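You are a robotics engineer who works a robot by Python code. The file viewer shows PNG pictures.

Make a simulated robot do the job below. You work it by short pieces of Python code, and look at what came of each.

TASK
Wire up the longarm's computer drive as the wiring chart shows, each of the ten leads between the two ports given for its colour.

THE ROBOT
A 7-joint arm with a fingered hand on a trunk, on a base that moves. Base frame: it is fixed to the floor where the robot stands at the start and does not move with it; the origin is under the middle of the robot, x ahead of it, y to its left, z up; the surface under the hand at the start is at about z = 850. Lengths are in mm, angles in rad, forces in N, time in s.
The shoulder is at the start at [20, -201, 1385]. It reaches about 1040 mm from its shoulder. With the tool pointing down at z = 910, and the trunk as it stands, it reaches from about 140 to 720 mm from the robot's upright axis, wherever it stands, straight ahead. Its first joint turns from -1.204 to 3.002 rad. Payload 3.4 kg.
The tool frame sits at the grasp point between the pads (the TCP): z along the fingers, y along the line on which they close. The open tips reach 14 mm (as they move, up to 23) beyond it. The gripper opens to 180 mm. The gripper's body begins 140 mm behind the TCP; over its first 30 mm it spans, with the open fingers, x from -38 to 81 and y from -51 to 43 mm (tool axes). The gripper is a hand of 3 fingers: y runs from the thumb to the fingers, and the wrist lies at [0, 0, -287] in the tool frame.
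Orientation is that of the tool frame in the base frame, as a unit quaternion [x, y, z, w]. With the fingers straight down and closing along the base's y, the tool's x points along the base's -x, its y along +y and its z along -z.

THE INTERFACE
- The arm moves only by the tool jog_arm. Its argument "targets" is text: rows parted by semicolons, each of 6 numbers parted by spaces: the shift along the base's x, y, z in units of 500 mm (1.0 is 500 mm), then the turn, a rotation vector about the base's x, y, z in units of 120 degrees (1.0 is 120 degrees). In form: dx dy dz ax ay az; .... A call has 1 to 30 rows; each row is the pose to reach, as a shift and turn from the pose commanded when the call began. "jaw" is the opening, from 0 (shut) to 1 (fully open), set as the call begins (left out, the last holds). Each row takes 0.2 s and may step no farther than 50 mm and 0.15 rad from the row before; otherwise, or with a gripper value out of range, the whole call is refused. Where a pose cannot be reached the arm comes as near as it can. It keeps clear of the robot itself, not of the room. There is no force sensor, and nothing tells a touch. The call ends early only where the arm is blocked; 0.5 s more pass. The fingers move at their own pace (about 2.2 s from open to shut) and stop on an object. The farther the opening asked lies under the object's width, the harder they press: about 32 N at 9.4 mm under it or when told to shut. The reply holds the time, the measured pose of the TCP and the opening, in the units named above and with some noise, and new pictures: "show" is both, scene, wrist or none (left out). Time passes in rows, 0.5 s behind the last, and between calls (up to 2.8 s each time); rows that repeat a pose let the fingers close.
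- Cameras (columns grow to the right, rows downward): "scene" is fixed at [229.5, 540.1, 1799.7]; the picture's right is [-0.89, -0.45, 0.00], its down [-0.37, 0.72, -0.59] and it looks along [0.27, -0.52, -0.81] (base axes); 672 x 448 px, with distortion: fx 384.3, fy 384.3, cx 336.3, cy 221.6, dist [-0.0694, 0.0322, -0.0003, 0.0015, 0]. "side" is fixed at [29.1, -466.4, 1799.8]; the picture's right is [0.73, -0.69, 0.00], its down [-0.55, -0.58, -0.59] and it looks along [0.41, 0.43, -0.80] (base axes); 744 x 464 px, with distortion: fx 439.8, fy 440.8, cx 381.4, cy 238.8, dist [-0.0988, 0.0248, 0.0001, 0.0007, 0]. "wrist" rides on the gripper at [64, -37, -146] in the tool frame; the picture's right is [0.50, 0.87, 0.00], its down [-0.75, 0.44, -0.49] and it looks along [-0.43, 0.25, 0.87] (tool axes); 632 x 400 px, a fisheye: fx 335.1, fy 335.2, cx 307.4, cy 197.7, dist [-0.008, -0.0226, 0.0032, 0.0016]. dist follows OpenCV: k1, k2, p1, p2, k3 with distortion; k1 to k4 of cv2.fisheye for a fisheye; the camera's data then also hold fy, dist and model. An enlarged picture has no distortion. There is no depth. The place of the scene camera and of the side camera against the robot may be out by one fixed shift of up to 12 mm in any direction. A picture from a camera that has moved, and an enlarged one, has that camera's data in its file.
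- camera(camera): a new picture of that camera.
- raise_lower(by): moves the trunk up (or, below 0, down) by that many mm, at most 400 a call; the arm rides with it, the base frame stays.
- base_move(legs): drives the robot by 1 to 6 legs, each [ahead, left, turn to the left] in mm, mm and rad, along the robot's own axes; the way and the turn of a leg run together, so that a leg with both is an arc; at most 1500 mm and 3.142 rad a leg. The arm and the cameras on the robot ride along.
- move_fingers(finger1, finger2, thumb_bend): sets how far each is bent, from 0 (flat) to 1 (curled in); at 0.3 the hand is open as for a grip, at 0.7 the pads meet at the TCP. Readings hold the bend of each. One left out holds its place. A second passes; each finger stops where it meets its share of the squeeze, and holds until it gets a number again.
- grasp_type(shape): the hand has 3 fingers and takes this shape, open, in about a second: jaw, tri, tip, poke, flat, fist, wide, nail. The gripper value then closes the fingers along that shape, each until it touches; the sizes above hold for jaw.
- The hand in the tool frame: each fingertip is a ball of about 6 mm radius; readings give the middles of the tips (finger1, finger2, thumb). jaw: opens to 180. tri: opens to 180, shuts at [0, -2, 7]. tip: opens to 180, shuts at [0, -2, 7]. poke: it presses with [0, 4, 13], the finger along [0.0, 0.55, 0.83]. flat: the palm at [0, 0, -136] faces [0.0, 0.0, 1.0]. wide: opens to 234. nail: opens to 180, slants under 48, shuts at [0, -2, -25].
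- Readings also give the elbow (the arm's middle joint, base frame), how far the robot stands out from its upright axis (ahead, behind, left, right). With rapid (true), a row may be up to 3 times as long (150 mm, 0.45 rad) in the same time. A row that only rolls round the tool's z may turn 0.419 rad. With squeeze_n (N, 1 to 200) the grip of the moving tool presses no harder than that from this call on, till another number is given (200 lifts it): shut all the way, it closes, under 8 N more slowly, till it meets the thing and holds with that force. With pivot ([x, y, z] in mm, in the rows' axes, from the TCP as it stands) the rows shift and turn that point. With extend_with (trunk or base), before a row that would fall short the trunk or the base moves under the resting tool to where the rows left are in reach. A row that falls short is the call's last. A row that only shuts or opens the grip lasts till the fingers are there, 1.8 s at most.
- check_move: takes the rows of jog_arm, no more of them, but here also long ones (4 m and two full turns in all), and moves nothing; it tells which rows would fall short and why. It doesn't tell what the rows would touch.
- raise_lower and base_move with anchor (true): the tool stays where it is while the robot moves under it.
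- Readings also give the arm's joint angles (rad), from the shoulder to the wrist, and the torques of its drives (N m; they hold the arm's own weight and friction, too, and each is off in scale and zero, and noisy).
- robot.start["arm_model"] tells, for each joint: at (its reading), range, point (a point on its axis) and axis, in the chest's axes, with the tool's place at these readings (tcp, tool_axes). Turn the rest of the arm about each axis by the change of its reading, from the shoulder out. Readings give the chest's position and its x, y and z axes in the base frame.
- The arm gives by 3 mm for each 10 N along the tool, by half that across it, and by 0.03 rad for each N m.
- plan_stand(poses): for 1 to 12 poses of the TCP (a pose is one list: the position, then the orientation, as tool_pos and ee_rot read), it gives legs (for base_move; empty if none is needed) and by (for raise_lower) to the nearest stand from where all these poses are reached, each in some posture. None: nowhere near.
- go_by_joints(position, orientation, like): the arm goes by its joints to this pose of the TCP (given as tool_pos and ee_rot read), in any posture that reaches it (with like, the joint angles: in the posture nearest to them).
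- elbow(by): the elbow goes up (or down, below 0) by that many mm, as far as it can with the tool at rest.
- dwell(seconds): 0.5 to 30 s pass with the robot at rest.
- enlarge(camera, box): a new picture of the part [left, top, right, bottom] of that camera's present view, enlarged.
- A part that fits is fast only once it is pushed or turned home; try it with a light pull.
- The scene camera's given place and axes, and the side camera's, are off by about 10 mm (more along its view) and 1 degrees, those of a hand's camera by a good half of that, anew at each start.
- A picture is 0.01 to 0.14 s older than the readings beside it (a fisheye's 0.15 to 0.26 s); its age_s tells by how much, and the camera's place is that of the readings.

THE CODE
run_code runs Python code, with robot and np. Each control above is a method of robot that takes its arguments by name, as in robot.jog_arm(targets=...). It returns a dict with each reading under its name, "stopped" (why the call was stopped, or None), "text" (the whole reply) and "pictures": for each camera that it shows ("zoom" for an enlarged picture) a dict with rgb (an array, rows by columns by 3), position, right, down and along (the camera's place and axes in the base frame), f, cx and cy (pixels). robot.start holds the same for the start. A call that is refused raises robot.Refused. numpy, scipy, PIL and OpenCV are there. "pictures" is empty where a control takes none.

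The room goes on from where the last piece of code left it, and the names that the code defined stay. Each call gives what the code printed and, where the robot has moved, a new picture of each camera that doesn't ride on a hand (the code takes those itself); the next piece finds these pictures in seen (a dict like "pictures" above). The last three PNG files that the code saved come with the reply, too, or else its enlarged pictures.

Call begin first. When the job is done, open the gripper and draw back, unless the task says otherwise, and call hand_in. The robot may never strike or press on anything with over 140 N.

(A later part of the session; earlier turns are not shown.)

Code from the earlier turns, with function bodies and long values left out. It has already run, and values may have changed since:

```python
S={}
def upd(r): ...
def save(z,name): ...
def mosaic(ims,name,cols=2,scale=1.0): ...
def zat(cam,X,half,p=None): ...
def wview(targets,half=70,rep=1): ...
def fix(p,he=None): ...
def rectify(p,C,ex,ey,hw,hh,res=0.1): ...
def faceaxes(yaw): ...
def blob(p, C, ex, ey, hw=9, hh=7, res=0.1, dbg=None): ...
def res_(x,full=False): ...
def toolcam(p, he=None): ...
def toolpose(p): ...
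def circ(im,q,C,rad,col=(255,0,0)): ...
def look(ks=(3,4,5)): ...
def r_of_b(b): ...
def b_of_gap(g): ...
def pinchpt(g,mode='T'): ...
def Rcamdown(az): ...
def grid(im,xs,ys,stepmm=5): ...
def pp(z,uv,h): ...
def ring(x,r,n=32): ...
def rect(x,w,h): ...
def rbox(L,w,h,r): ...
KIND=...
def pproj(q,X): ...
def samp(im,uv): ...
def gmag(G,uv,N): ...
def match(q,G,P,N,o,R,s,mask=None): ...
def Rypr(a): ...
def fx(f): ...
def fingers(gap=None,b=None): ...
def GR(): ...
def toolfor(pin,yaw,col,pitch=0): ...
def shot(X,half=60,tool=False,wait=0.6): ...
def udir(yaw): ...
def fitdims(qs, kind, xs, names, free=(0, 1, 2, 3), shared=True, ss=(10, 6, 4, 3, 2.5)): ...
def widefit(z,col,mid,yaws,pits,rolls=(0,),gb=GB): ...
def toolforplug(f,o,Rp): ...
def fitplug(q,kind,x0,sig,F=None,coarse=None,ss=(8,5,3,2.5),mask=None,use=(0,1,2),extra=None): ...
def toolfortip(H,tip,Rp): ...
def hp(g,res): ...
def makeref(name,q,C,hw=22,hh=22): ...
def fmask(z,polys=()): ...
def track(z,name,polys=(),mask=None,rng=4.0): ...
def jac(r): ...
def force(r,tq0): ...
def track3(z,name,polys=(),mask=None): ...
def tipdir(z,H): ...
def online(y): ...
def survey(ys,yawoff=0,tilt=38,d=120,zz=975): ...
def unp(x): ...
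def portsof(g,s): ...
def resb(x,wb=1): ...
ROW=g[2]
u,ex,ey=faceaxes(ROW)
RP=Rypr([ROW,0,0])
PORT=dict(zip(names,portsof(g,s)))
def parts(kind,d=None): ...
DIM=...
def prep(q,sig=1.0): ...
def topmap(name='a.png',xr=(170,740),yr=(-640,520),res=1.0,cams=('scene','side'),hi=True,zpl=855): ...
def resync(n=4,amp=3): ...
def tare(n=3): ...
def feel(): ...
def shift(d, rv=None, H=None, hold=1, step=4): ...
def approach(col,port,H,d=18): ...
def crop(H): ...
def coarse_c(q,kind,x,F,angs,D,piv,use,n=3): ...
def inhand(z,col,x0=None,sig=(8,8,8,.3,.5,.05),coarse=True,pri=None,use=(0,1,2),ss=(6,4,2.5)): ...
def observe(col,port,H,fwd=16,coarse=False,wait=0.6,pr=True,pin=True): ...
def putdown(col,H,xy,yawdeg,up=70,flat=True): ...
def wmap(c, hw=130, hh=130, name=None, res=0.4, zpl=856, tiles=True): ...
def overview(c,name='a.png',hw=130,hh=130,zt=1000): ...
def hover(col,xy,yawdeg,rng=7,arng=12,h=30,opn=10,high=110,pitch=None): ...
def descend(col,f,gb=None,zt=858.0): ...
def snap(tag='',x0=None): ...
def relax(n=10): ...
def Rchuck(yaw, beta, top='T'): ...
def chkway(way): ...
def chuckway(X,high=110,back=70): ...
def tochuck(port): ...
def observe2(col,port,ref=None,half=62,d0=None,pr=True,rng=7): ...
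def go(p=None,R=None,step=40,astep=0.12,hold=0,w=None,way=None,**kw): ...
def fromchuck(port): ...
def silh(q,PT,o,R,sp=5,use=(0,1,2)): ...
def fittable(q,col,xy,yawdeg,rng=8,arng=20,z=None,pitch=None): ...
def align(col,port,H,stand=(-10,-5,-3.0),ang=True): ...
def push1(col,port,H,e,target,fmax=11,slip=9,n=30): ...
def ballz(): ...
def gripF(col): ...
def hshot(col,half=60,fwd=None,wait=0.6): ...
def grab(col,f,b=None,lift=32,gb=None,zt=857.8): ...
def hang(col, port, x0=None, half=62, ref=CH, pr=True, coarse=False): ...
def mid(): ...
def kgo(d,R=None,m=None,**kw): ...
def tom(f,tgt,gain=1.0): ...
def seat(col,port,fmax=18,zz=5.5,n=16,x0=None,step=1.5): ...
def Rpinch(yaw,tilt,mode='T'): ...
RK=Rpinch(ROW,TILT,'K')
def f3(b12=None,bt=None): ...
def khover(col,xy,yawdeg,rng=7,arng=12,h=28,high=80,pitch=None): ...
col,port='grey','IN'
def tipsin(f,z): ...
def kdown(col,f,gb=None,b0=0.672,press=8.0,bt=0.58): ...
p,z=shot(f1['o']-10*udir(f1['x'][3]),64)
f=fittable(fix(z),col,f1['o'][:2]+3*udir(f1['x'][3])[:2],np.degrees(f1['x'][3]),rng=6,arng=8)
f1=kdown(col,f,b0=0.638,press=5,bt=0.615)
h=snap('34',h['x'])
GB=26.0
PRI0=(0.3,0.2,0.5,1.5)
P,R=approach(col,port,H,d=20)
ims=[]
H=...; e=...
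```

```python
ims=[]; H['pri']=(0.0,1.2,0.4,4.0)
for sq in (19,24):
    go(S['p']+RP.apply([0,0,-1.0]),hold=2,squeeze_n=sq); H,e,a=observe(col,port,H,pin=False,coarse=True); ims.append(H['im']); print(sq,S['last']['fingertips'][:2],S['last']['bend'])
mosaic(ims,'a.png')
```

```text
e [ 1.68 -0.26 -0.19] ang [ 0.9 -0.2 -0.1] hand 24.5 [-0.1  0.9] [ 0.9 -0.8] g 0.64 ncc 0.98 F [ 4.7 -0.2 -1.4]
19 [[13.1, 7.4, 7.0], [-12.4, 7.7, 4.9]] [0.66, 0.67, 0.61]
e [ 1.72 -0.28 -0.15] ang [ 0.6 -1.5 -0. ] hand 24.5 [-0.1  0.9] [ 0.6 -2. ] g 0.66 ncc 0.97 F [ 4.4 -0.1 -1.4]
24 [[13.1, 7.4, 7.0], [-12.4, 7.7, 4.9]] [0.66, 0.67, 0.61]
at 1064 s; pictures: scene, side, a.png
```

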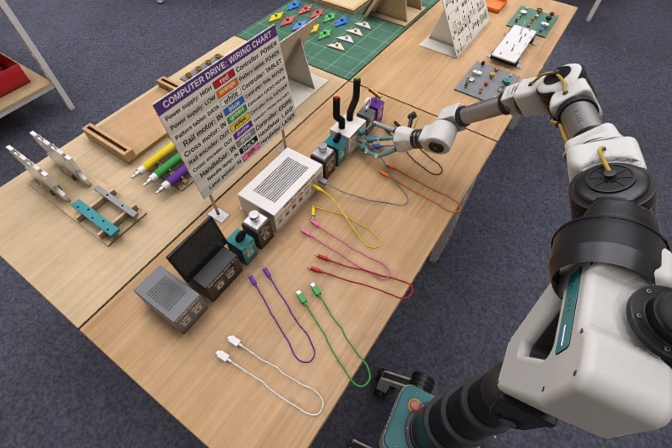

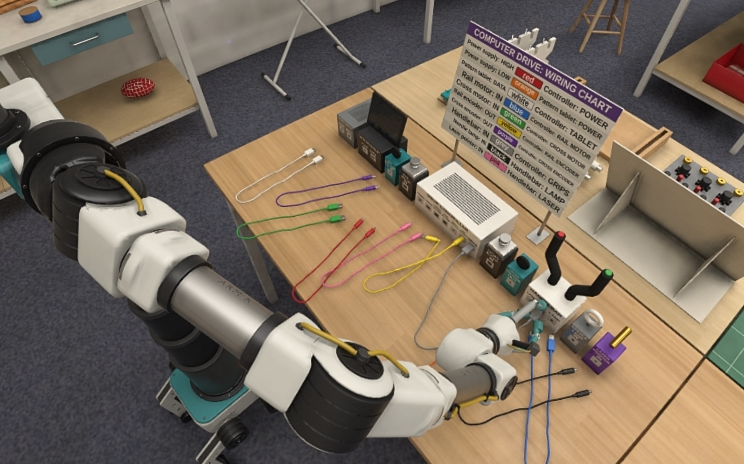

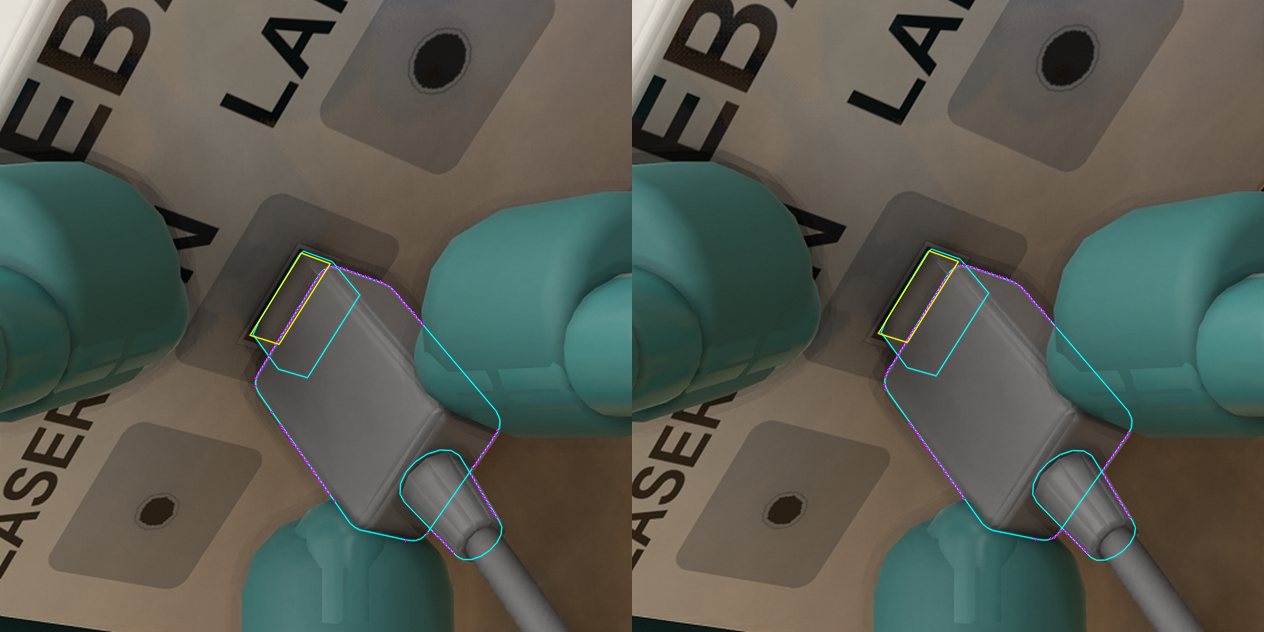

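```python
ims=[]
for i in range(6):
    shift([1.0,np.clip(np.radians(a[0])*30*0.5,-.5,.5),np.clip(-np.radians(a[1])*30*0.5,-.5,.5)]); H,e,a=observe(col,port,H,pin=False); ims.append(crop(H))
    if H['x'][0]<20 or e[0]>5: break
print(S['last']['fingertips'],S['last']['bend']); mosaic(ims,'a.png',cols=3,scale=0.8)
```

```text
e [ 1.98 -0.33 -0.12] ang [ 1.1 -1.6  0.2] hand 23.8 [-0.1  0.7] [ 1.1 -2.2] g 0.66 ncc 0.95 F [ 6.  -0.5 -1.8]
e [ 2.1  -0.27 -0.12] ang [ 0.4 -1.4  0.4] hand 23.3 [-0.1  0.6] [ 0.4 -1.9] g 0.67 ncc 0.98 F [ 6.3 -0.3 -1.9]
e [ 2.15 -0.29 -0.06] ang [ 0.2 -2.   0. ] hand 22.0 [-0.1 -0. ] [ 0.2 -2.5] g 0.67 ncc 0.98 F [ 5.  -0.2 -1. ]
e [ 2.08 -0.37  0.31] ang [-0.7 -2.8  0.2] hand 21.2 [-0.2 -0.2] [-0.9 -3.3] g 0.67 ncc 0.97 F [ 6.5 -0.4 -1.8]
e [ 0.85 -0.56  0.63] ang [-1.8  1.3 -1.5] hand 17.7 [-0.1  1. ] [-1.7  0.8] g 0.61 ncc 0.97 F [ 2.1 -0.6 -0.4]
[[11.2, 6.1, 5.8], [-13.1, 6.4, 4.6], [-0.4, -26.3, 7.8]] [0.67, 0.67, 0.61]
at 1070 s; pictures: scene, side, a.png
```

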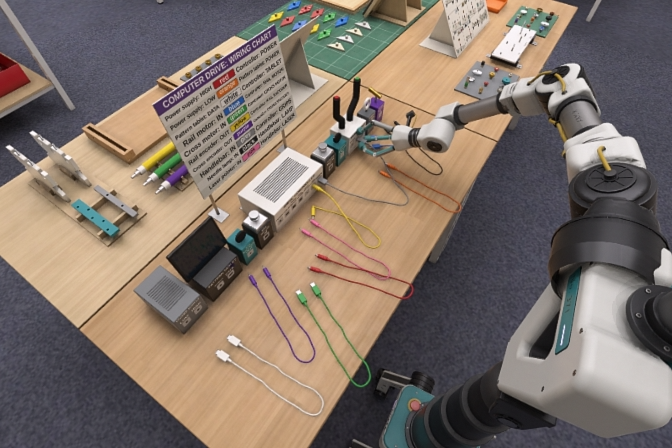

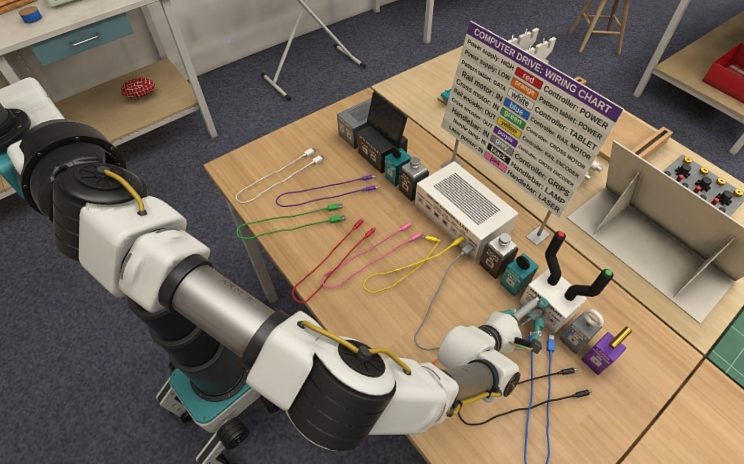

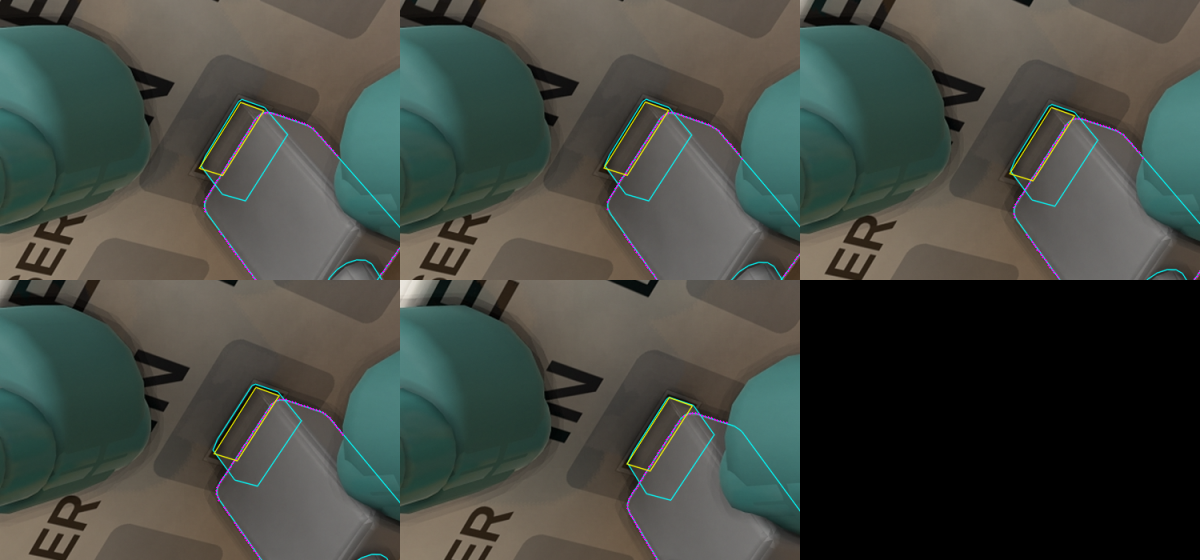

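```python
ims=[]
shift([1.2,0.4,0]); H,e,a=observe(col,port,H,pin=False,coarse=True)
for i in range(5):
    if a[1]<-12: break
    shift([0.35 if H['F'][0]<4 else 0,np.clip(np.radians(a[0])*27*0.5,-.5,.5),-1.6]); H['x'][4]-=np.radians(3); H,e,a=observe(col,port,H,pin=False); ims.append(H['im'][130:600,100:570])
print(S['last']['fingertips'],S['last']['bend']); mosaic(ims,'a.png',cols=3,scale=0.8)
```

```text
e [ 1.06 -0.53  0.51] ang [-2.3  1.4 -1.7] hand 17.4 [-0.   0.8] [-2.2  1.1] g 0.63 ncc 0.97 F [ 6.  -0.1 -2.2]
e [ 1.14 -0.5   0.45] ang [-2.1 -0.  -1.6] hand 17.5 [0.  1.2] [-2.1 -0.4] g 0.61 ncc 0.97 F [ 3.6 -0.  -1.7]
e [ 1.19 -0.63  0.51] ang [-1.1 -5.1 -2.2] hand 17.4 [-0.   1.3] [-1.3 -5.5] g 0.64 ncc 0.98 F [ 3.  -0.3 -1.4]
e [ 1.29 -0.55  0.53] ang [-0.1 -8.9 -2.2] hand 17.1 [0.  1.4] [-0.6 -9.3] g 0.64 ncc 0.97 F [ 5.5 -1.  -2.3]
e [ 1.33 -0.49  0.51] ang [ -0.1 -12.1  -1.8] hand 17.1 [0.  1.5] [ -0.7 -12.5] g 0.64 ncc 0.98 F [ 3.9 -0.6 -1.9]
[[11.2, 6.1, 5.8], [-11.5, 5.2, 4.7], [0.1, -25.2, 7.0]] [0.67, 0.68, 0.61]
at 1076 s; pictures: scene, side, a.png
```

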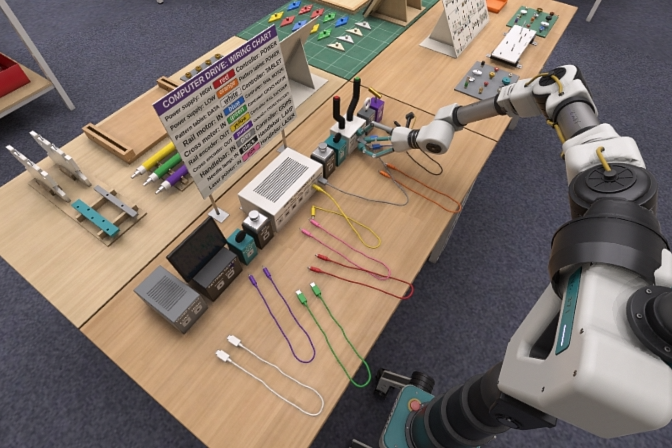

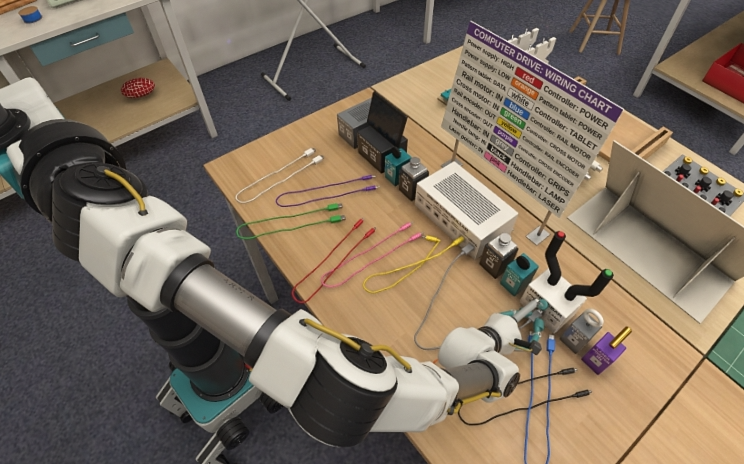

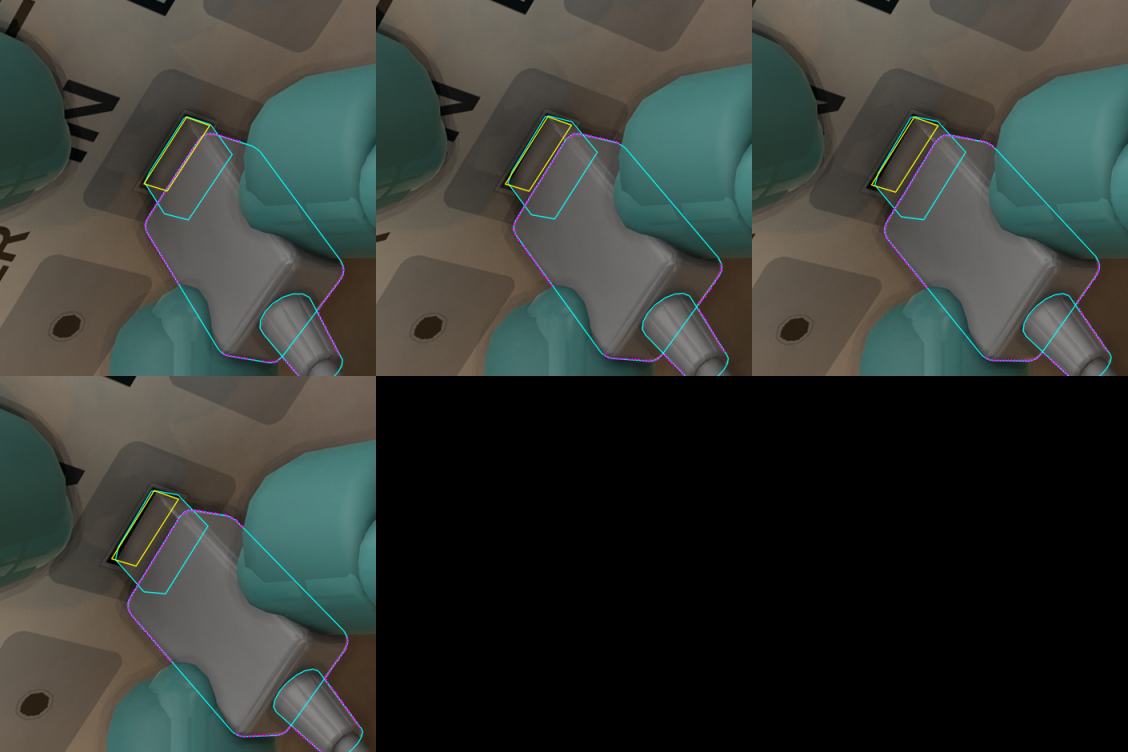

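```python
f3(0.63); 
f=hang(col,port,[-7.3,0,-2,0,np.radians(-16),0],half=62,coarse=True); save(f['im'],'a.png'); print(S['last']['fingertips'])
```

```text
depth 1.2 ang [ -2.1 -18.7   0.7] tips [[-18.3, -20.5, 1.3], [-19.5, 18.5, 2.2], [10.9, 2.0, 28.5]] g 0.90 ncc 0.97 F [ 1.9 -0.3 -1.2]
[[19.1, 11.3, 6.2], [-19.8, 9.0, 4.7], [-0.7, -30.0, 4.7]]
at 1078 s; pictures: scene, side, a.png
```

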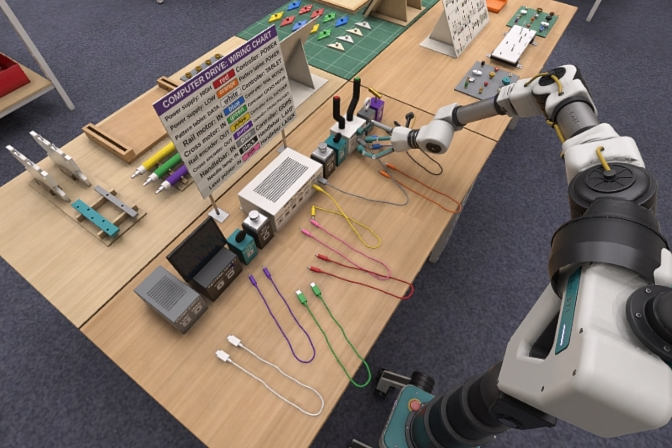

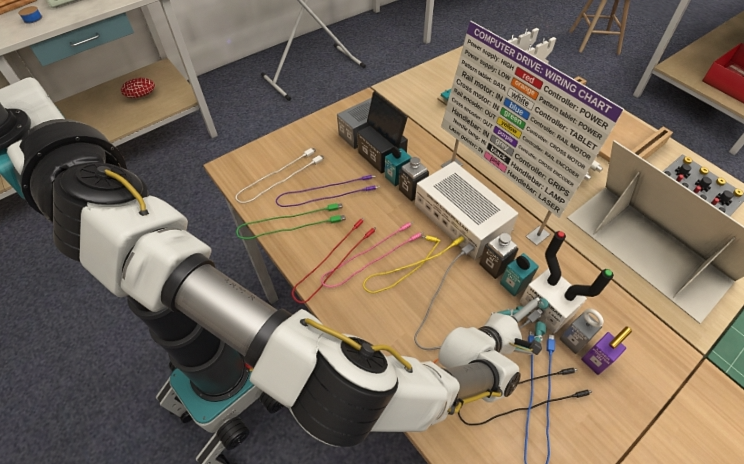

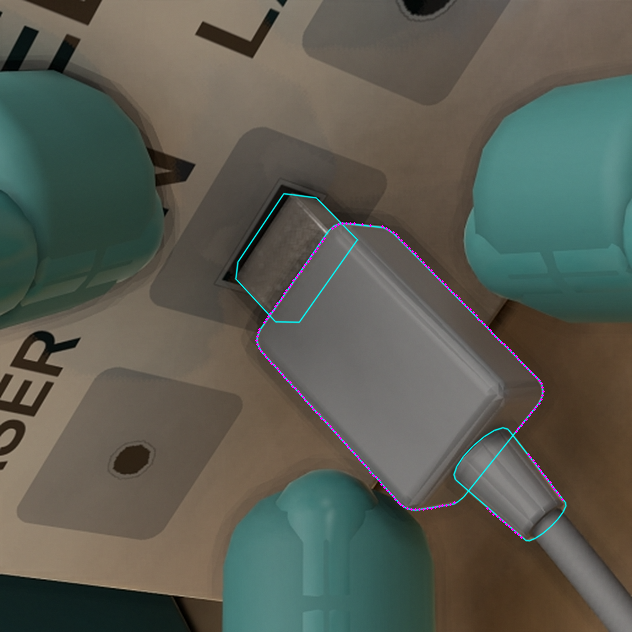

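```python
ims=[]
shift([-4,0,0]); f3(0.638); f=hang(col,port)
tom(f,[-27.5,0,-2.5]); f=hang(col,port); tom(f,[-27.5,0,-2.5],0.7); go(hold=1,squeeze_n=26); tare(2); f=hang(col,port); ims.append(f['im'])
f3(0.76); robot.dwell(seconds=0.6); x=S['hx'].copy(); x[4]+=0.1; x[2]+=0.8; f=hang(col,port,x,coarse=True); ims.append(f['im']); print(S['last']['fingertips'],S['last']['bend'])
mosaic(ims,'a.png')
```

```text
depth 1.2 ang [ -2.2 -19.    1.2] tips [[-21.9, -20.8, 2.7], [-22.9, 17.3, 0.4], [5.9, -0.2, 24.2]] g 0.85 ncc 0.98 F [ 1.2 -0.3 -0.7]
depth 1.1 ang [ -2.  -18.4   1.3] tips [[-26.4, -18.5, -1.2], [-27.3, 19.5, -3.6], [1.2, 2.1, 20.5]] g 0.77 ncc 0.98 F [ 0.6 -0.3 -0.4]
depth 1.1 ang [ -2.  -18.6   1.3] tips [[-27.2, -19.2, -0.9], [-28.1, 18.8, -3.3], [0.5, 1.4, 20.8]] g 0.83 ncc 0.98 F [ 0.8 -0.1 -0.5]
depth 1.3 ang [-0.6 -9.7  1.1] tips [[-24.6, -11.3, -0.4], [-25.4, 13.3, -1.6], [-3.7, 1.5, 19.0]] g 0.64 ncc 0.97 F [ 3.2 -0.5  0.6]
[[11.8, 3.4, 5.4], [-12.9, 3.4, 4.8], [0.6, -25.6, 8.4]] [0.68, 0.68, 0.61]
at 1087 s; pictures: scene, side, a.png
```

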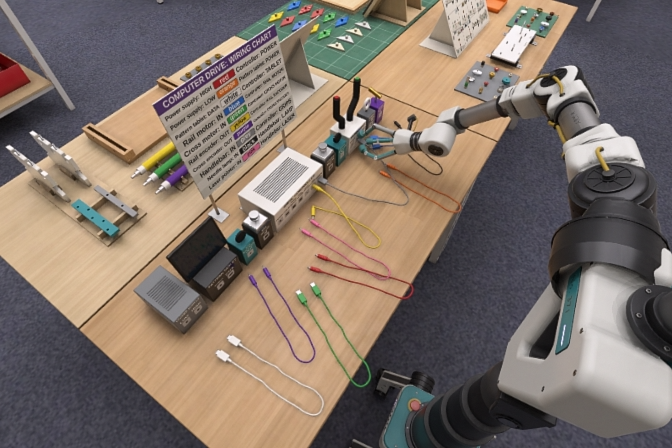

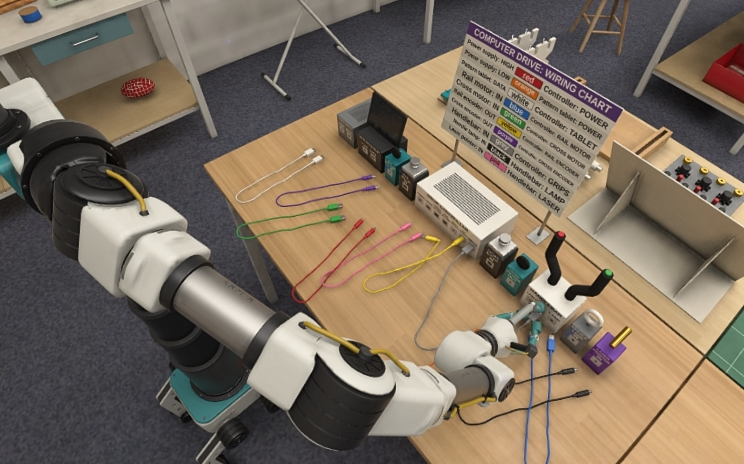

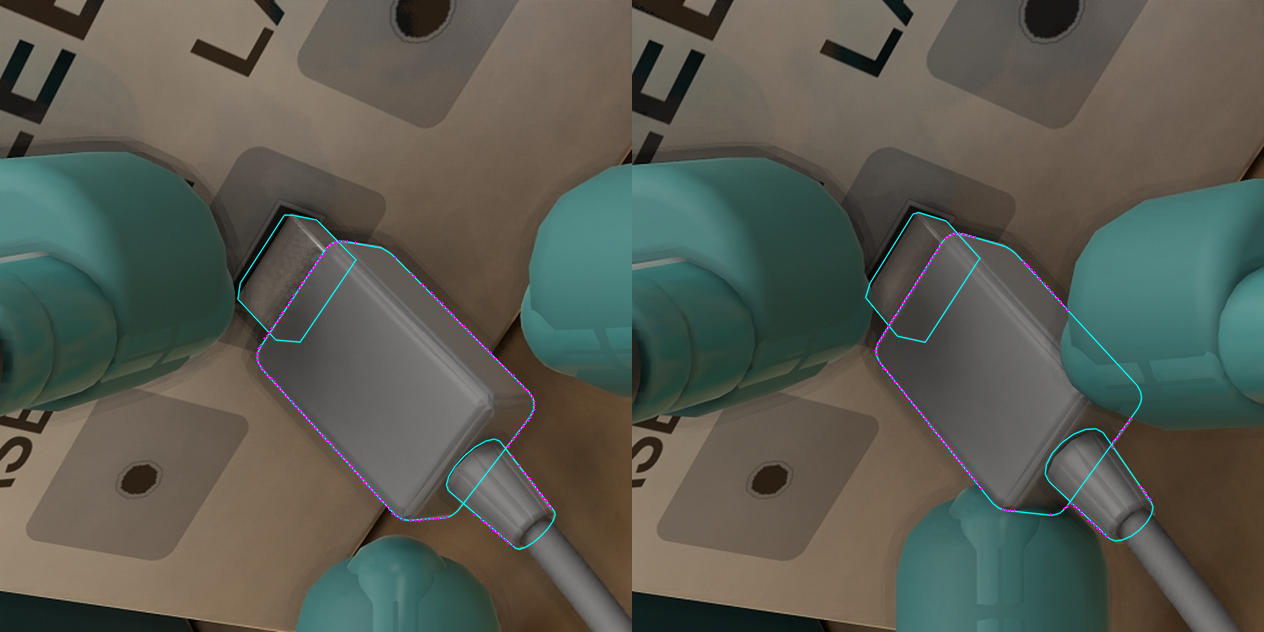

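```python
def steer(col,port,f,n=14,fmax=16,target=None,xmin=-14,step=1.0,pitch0=0.0):
    ims=[]; l=DIM[KIND[col]]['l']; target=target or l-0.3
    for i in range(n):
        L=abs(f['tips'][:2,0].mean())+l-f['depth']*0.5; ea=np.radians(f['ang'][:2]-[0,pitch0])
        dy=np.clip(ea[0]*L*0.6,-0.8,0.8); dz=np.clip(-ea[1]*L*0.7,-1.0,2.0); dx=step if abs(ea[1])<0.07 else (0.3 if f['F'][0]<3 else -0.1)
        shift([dx,dy,dz]); x=S['hx'].copy(); x[4]+=0.7*dz/L; x[3]-=0.7*dy/L; x[2]+=0.7*dz/L*(-x[0]); f=hang(col,port,x,coarse=True); ims.append(f['im'][110:590,100:580])
        if f['F'][0]>fmax or f['depth']>target or f['tips'][:2,0].mean()>xmin or abs(f['ang'][0])>9: break
    print(S['last']['fingertips']); mosaic([ims[0],ims[len(ims)//2],ims[-1]],'a.png',cols=3); return f
f=steer(col,port,f,n=16,xmin=-19)
```

```text
depth 1.5 ang [-0.4 -7.9  1.1] tips [[-24.7, -11.5, -0.0], [-25.4, 13.2, -1.2], [-4.4, 1.2, 20.0]] g 0.60 ncc 0.98 F [ 3.3 -0.5  0.8]
depth 1.7 ang [-0.9 -4.2  1.1] tips [[-24.8, -11.6, 0.2], [-25.7, 13.1, -1.0], [-6.0, 1.4, 21.6]] g 0.63 ncc 0.95 F [ 3.8 -0.6  0.4]
depth 1.9 ang [ 0.2 -1.8  1.1] tips [[-25.0, -11.6, 0.4], [-25.5, 13.0, -0.9], [-6.9, 1.0, 22.5]] g 0.63 ncc 0.97 F [ 2.4 -0.9  1.1]
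depth 1.9 ang [ 0.3 -1.   0.9] tips [[-24.6, -11.6, 0.4], [-25.0, 13.1, -0.8], [-6.7, 1.0, 22.7]] g 0.63 ncc 0.97 F [ 4.5 -1.2  0.4]
depth 2.2 ang [0.3 0.2 0.7] tips [[-24.3, -11.5, 0.4], [-24.7, 13.1, -0.7], [-6.9, 0.9, 23.2]] g 0.62 ncc 0.97 F [ 6.1 -0.9  0. ]
depth 2.3 ang [-0.6 -1.6  0.8] tips [[-24.9, -12.1, 1.3], [-25.3, 12.7, -0.0], [-6.7, 0.9, 23.4]] g 0.59 ncc 0.97 F [ 8.7 -1.1 -1.1]
depth 2.4 ang [-0.3 -1.3  0.9] tips [[-24.1, -12.0, 1.1], [-24.5, 13.0, -0.4], [-5.8, 0.9, 23.2]] g 0.63 ncc 0.97 F [ 9.2 -0.9 -0.7]
depth 3.5 ang [-0.4  0.3  0.4] tips [[-24.0, -12.1, 1.6], [-24.4, 12.9, 0.3], [-6.4, 0.7, 24.3]] g 0.65 ncc 0.97 F [10.2 -1.2 -1.1]
depth 3.5 ang [-0.  -0.5  0.4] tips [[-23.9, -12.1, 1.5], [-24.3, 12.9, 0.2], [-6.0, 0.5, 23.9]] g 0.64 ncc 0.98 F [11.  -1.2 -1.4]
depth 3.9 ang [ 0.9 -0.3  0.2] tips [[-24.6, -12.5, 0.3], [-23.5, 12.9, 0.5], [-5.4, 0.1, 24.2]] g 0.64 ncc 0.97 F [12.8 -1.3 -1.8]
depth 4.0 ang [ 0.7 -0.7  0.1] tips [[-24.3, -12.3, 0.3], [-23.9, 13.2, -1.0], [-4.9, 0.4, 24.1]] g 0.68 ncc 0.97 F [12.  -1.3 -1.2]
depth 4.4 ang [ 1.3 -0.4  0.3] tips [[-23.8, -12.3, 0.4], [-23.1, 13.2, -0.8], [-4.4, 0.3, 24.4]] g 0.67 ncc 0.97 F [15.1 -1.5 -2.9]
depth 4.6 ang [0.8 0.4 0.5] tips [[-23.7, -12.3, 0.7], [-23.2, 13.1, -0.7], [-4.8, 0.5, 24.8]] g 0.65 ncc 0.98 F [15.3 -1.2 -2.9]
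depth 5.1 ang [-0.1 -2.   0.1] tips [[-23.1, -12.6, 1.5], [-23.0, 12.8, 0.2], [-3.4, 0.3, 24.9]] g 0.63 ncc 0.97 F [15.2 -1.4 -2.4]
depth 5.3 ang [ 0.3 -1.1  0.2] tips [[-22.5, -12.7, 1.5], [-22.3, 12.8, 0.2], [-3.1, 0.1, 25.2]] g 0.67 ncc 0.97 F [17.4 -1.3 -3.8]
[[12.3, 5.3, 4.8], [-13.2, 5.2, 4.9], [0.6, -25.6, 8.4]]
at 1104 s; pictures: scene, side, a.png
```

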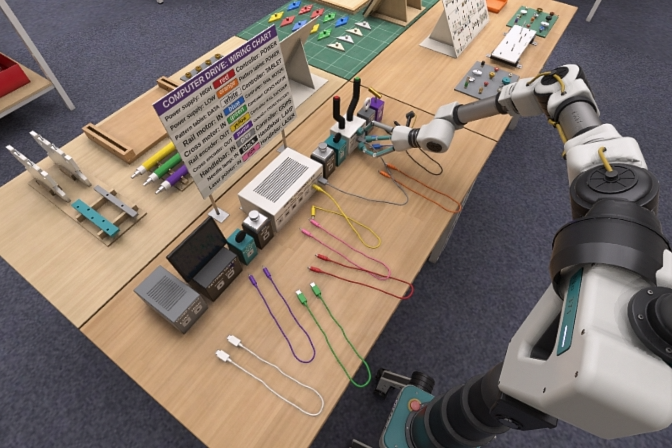

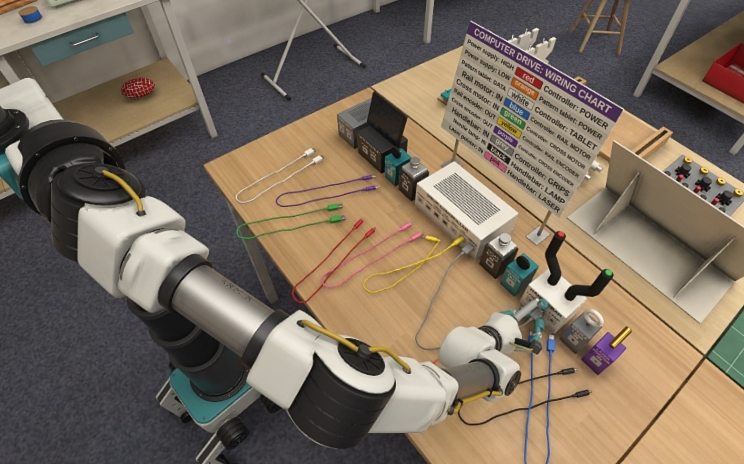

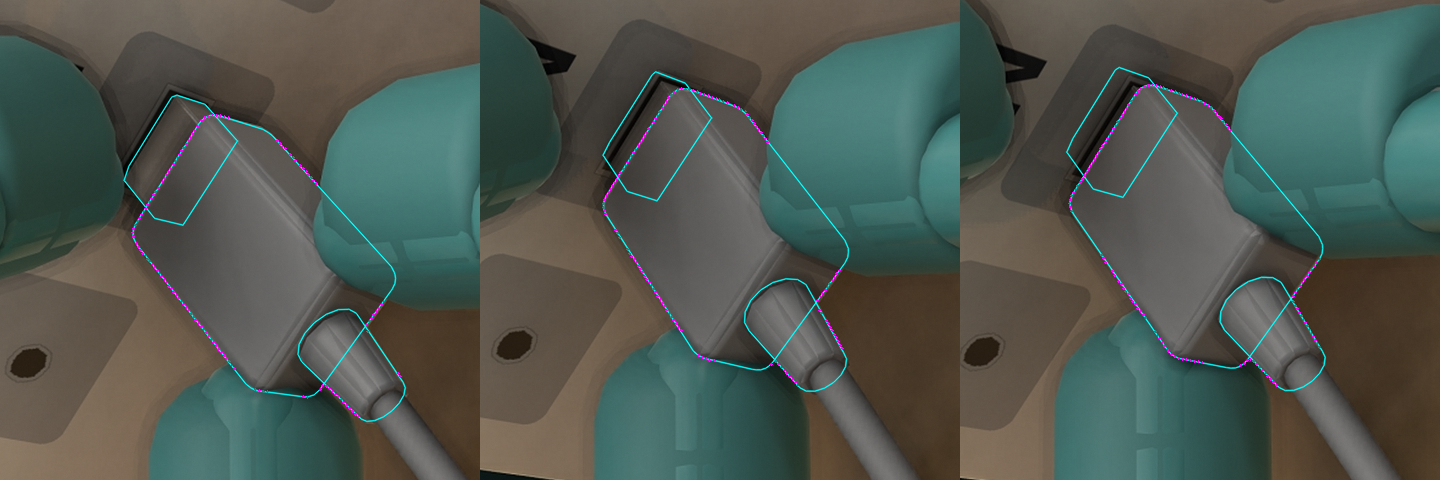

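```python
ims=[]
for i in range(8):
    shift([-2,0,0]); f=hang(col,port,coarse=True); ims.append(f['im'][110:590,100:580])
    if f['F'][0]<1.5: break
mosaic([ims[0],ims[len(ims)//2],ims[-1]],'a.png',cols=3)
```

```text
depth 6.3 ang [-0.8  0.9  0.2] tips [[-23.2, -12.8, 1.8], [-23.4, 12.7, 0.5], [-4.9, 0.4, 26.2]] g 0.60 ncc 0.98 F [12.1 -0.6 -2.2]
depth 6.4 ang [-0.8  1.   0.1] tips [[-23.6, -12.9, 1.8], [-23.8, 12.5, 0.6], [-5.4, 0.2, 26.3]] g 0.59 ncc 0.98 F [ 9.1 -0.5 -1.2]
depth 6.4 ang [-1.6  2.2  0.6] tips [[-23.9, -12.8, 1.5], [-23.1, 12.1, 1.6], [-6.5, 0.8, 26.3]] g 0.55 ncc 0.97 F [ 5.1  0.1 -0.3]
depth 6.5 ang [-1.3  2.8  0.8] tips [[-24.0, -12.2, 2.6], [-23.5, 12.3, 0.9], [-7.3, 1.1, 25.9]] g 0.53 ncc 0.98 F [ 0.8 -0.2  0.8]
at 1108 s; pictures: scene, side, a.png
```

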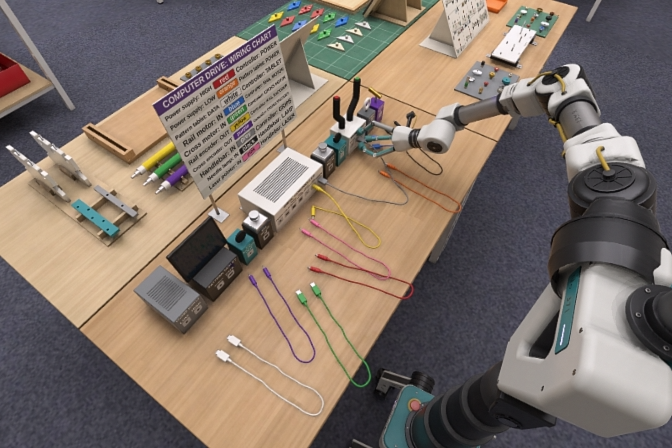

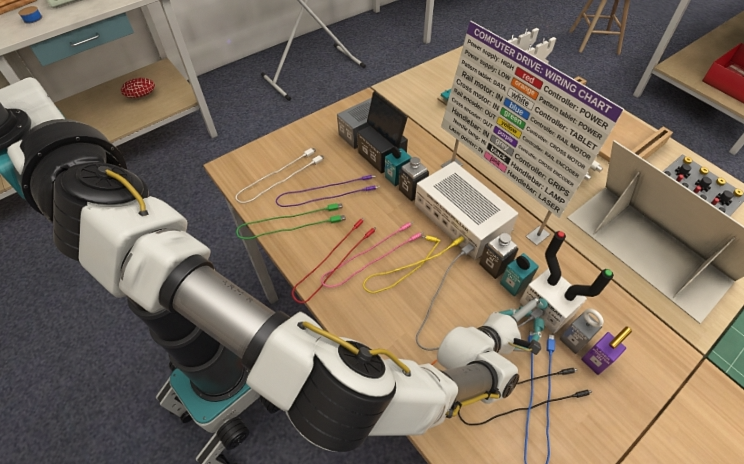

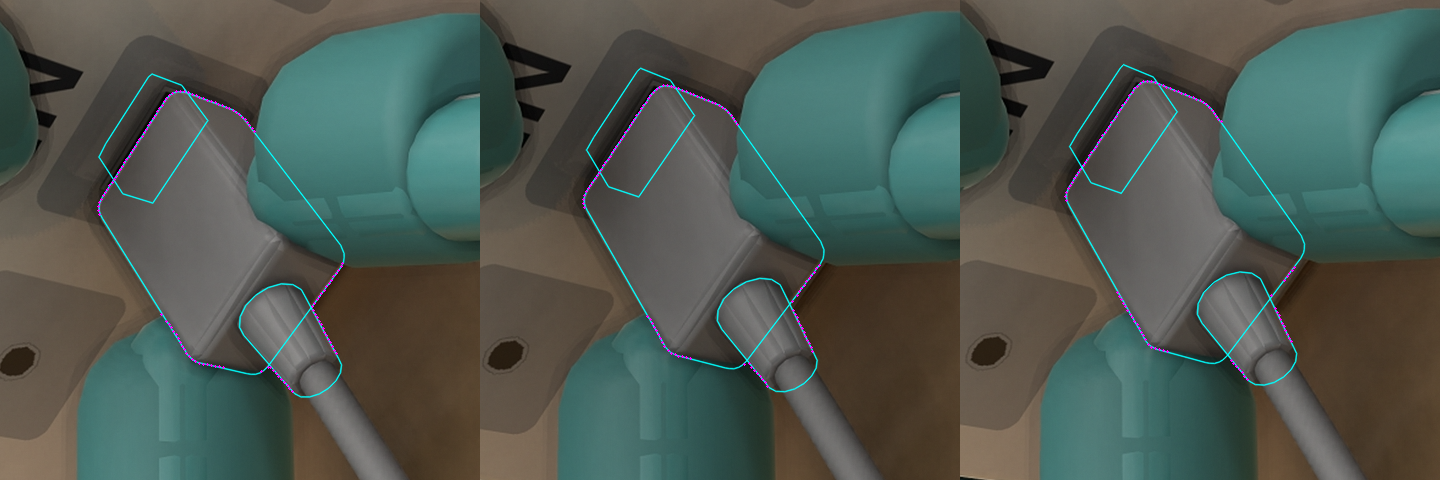

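```python
def release(back=18,up=20,b=0.635):
    f3(b); shift([-back,0,3],step=6); shift([-2,0,up],step=10)
def seat(col,port,fmax=20,zz=5.5,n=22,x0=None,step=1.5,beta=20):
    global RK
    ims=[]; x0=np.array(S['hx'] if x0 is None else x0,float); RK=Rpinch(ROW,np.radians(90-beta),'K'); l=DIM[KIND[col]]['l']
    f3(0.66,0.60); m12=np.array([0,3.7,7.]); kgo([x0[0]-28-16,0,zz+8],m=m12,step=12,hold=1)
    f=hang(col,port,x0,half=58,coarse=True); ims.append(f['im'][100:560,100:560]); x0=f['x'].copy()
    f3(0.705,0.70); tp,tR=toolpose(f['z']); m=RP.inv().apply(tp+tR.apply(m12)-f['X']); tare(2)
    rear=f['x'][:3]+Rypr(f['x'][3:]).apply([-34,0,0])
    shift([f['x'][0]-28-8.5-m[0],0.7*rear[1]-m[1],0.5*rear[2]+zz-m[2]]); xs=[]
    for i in range(n):
        p,z=shot(PORT[port]-16*u,55,wait=0.5); X,sc,vis=track3(z,port,silh(fix(z),parts(KIND[col]),PORT[port]+RP.apply(x0[:3]),RP)[3]); tp,tR=toolpose(z)
        m=RP.inv().apply(tp+tR.apply(mid())-X); F=feel(); xs.append((round(m[0],1),round(m[2],1),round(F[0],1)))
        if F[0]>fmax or m[0]>-29 or (F[0]>fmax-5 and m[0]>-33.8): break
        shift([step,0,0])
    print(xs); ims.append(z['rgb'][100:560,100:560])
    relax(); shift([-8,0,7]); f3(0.65,0.60); f=hang(col,port,[0,0,0,0,0,0],half=55,coarse=True); ims.append(f['im'][100:560,100:560]); print('GAP %.1f'%(l-f['depth']))
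    mosaic(ims,'a.png',cols=3); return f
release(); f=seat(col,port)
```

```text
depth 6.5 ang [-1.4  3.1  0.4] tips [[-44.9, -15.0, 7.9], [-46.0, 11.8, 8.2], [-34.4, -0.8, 42.2]] g 0.71 ncc 0.99 F [-5.4 -0.9  2.5]
[(np.float64(-39.8), np.float64(7.8), np.float64(0.7)), (np.float64(-37.3), np.float64(6.7), np.float64(3.1)), (np.float64(-38.6), np.float64(7.1), np.float64(4.2)), (np.float64(-37.2), np.float64(6.7), np.float64(6.6)), (np.float64(-36.7), np.float64(7.1), np.float64(8.8)), (np.float64(-37.9), np.float64(7.1), np.float64(10.7)), (np.float64(-37.3), np.float64(6.2), np.float64(16.8)), (np.float64(-37.6), np.float64(7.0), np.float64(15.9)), (np.float64(-37.5), np.float64(6.8), np.float64(19.4)), (np.float64(-36.6), np.float64(6.8), np.float64(19.4)), (np.float64(-36.3), np.float64(6.6), np.float64(19.6)), (np.float64(-36.5), np.float64(7.1), np.float64(20.5))]
depth 7.0 ang [ 2.1 -3.1  0.2] tips [[-42.2, -12.7, 9.6], [-41.3, 17.5, 10.1], [-25.9, 2.0, 44.5]] g 0.68 ncc 0.98 F [ 0.2 -0.1 -0.2]
GAP 2.1
at 1138 s; pictures: scene, side, a.png
```

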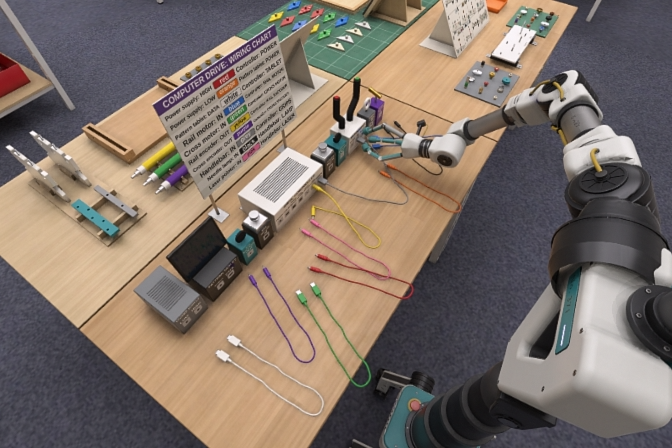

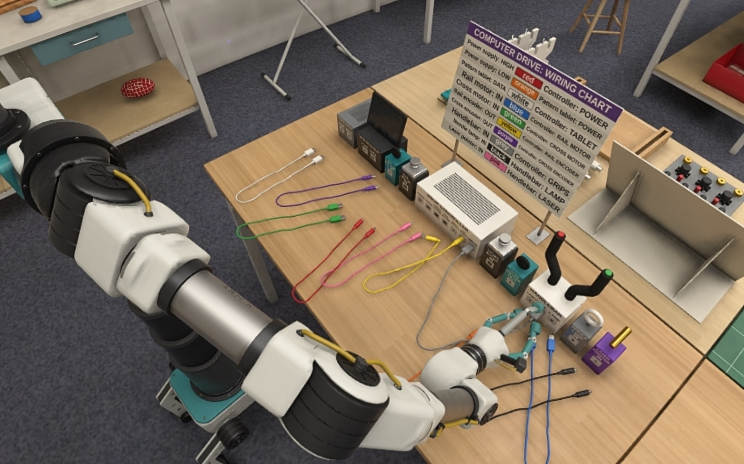

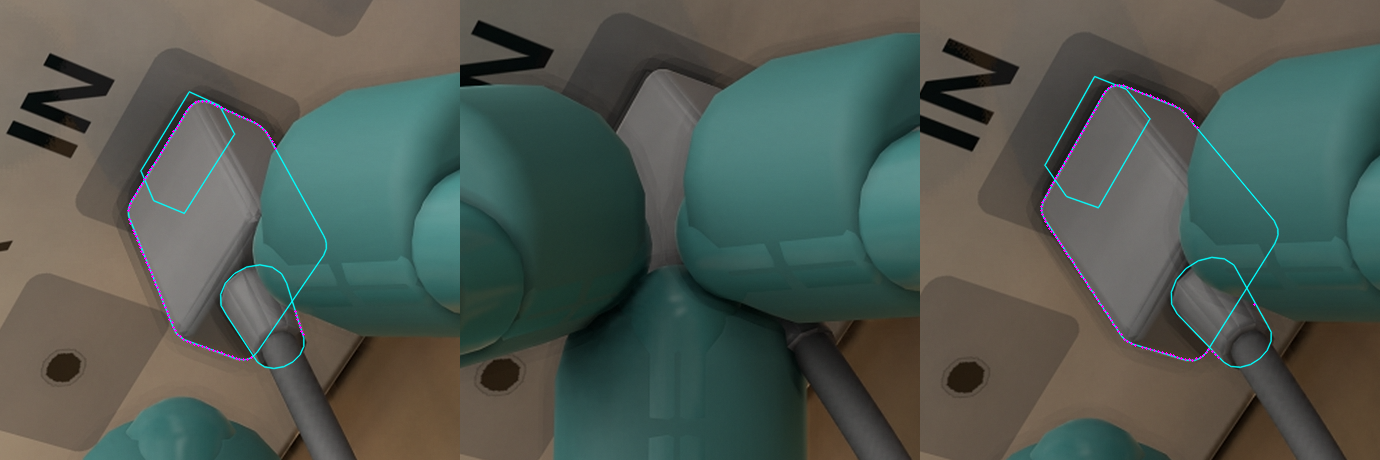

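```python
print(RP.inv().apply(f['X']-PORT[port]), RP.inv().apply(H['X']-PORT[port]))
shift([-15,0,25],step=10); f3(0.56,0.54); f=hang(col,port,half=45,coarse=True)
z2=zat('scene',PORT[port]-10*u,14); z3=zat('side',PORT[port]-10*u,16)
mosaic([f['im'],f['z'],z2,z3],'a.png')
```

```text
[ 0.85 -0.39 -0.62] [-0.34  0.3   0.33]
depth 6.9 ang [ 2.  -2.8 -0.2] tips [[-59.6, -28.9, 25.5], [-57.1, 35.3, 26.5], [-35.2, 2.3, 82.7]] g 0.93 ncc 0.99 F [-0.2 -0.1  0. ]
at 1140 s; pictures: scene, side, a.png
```

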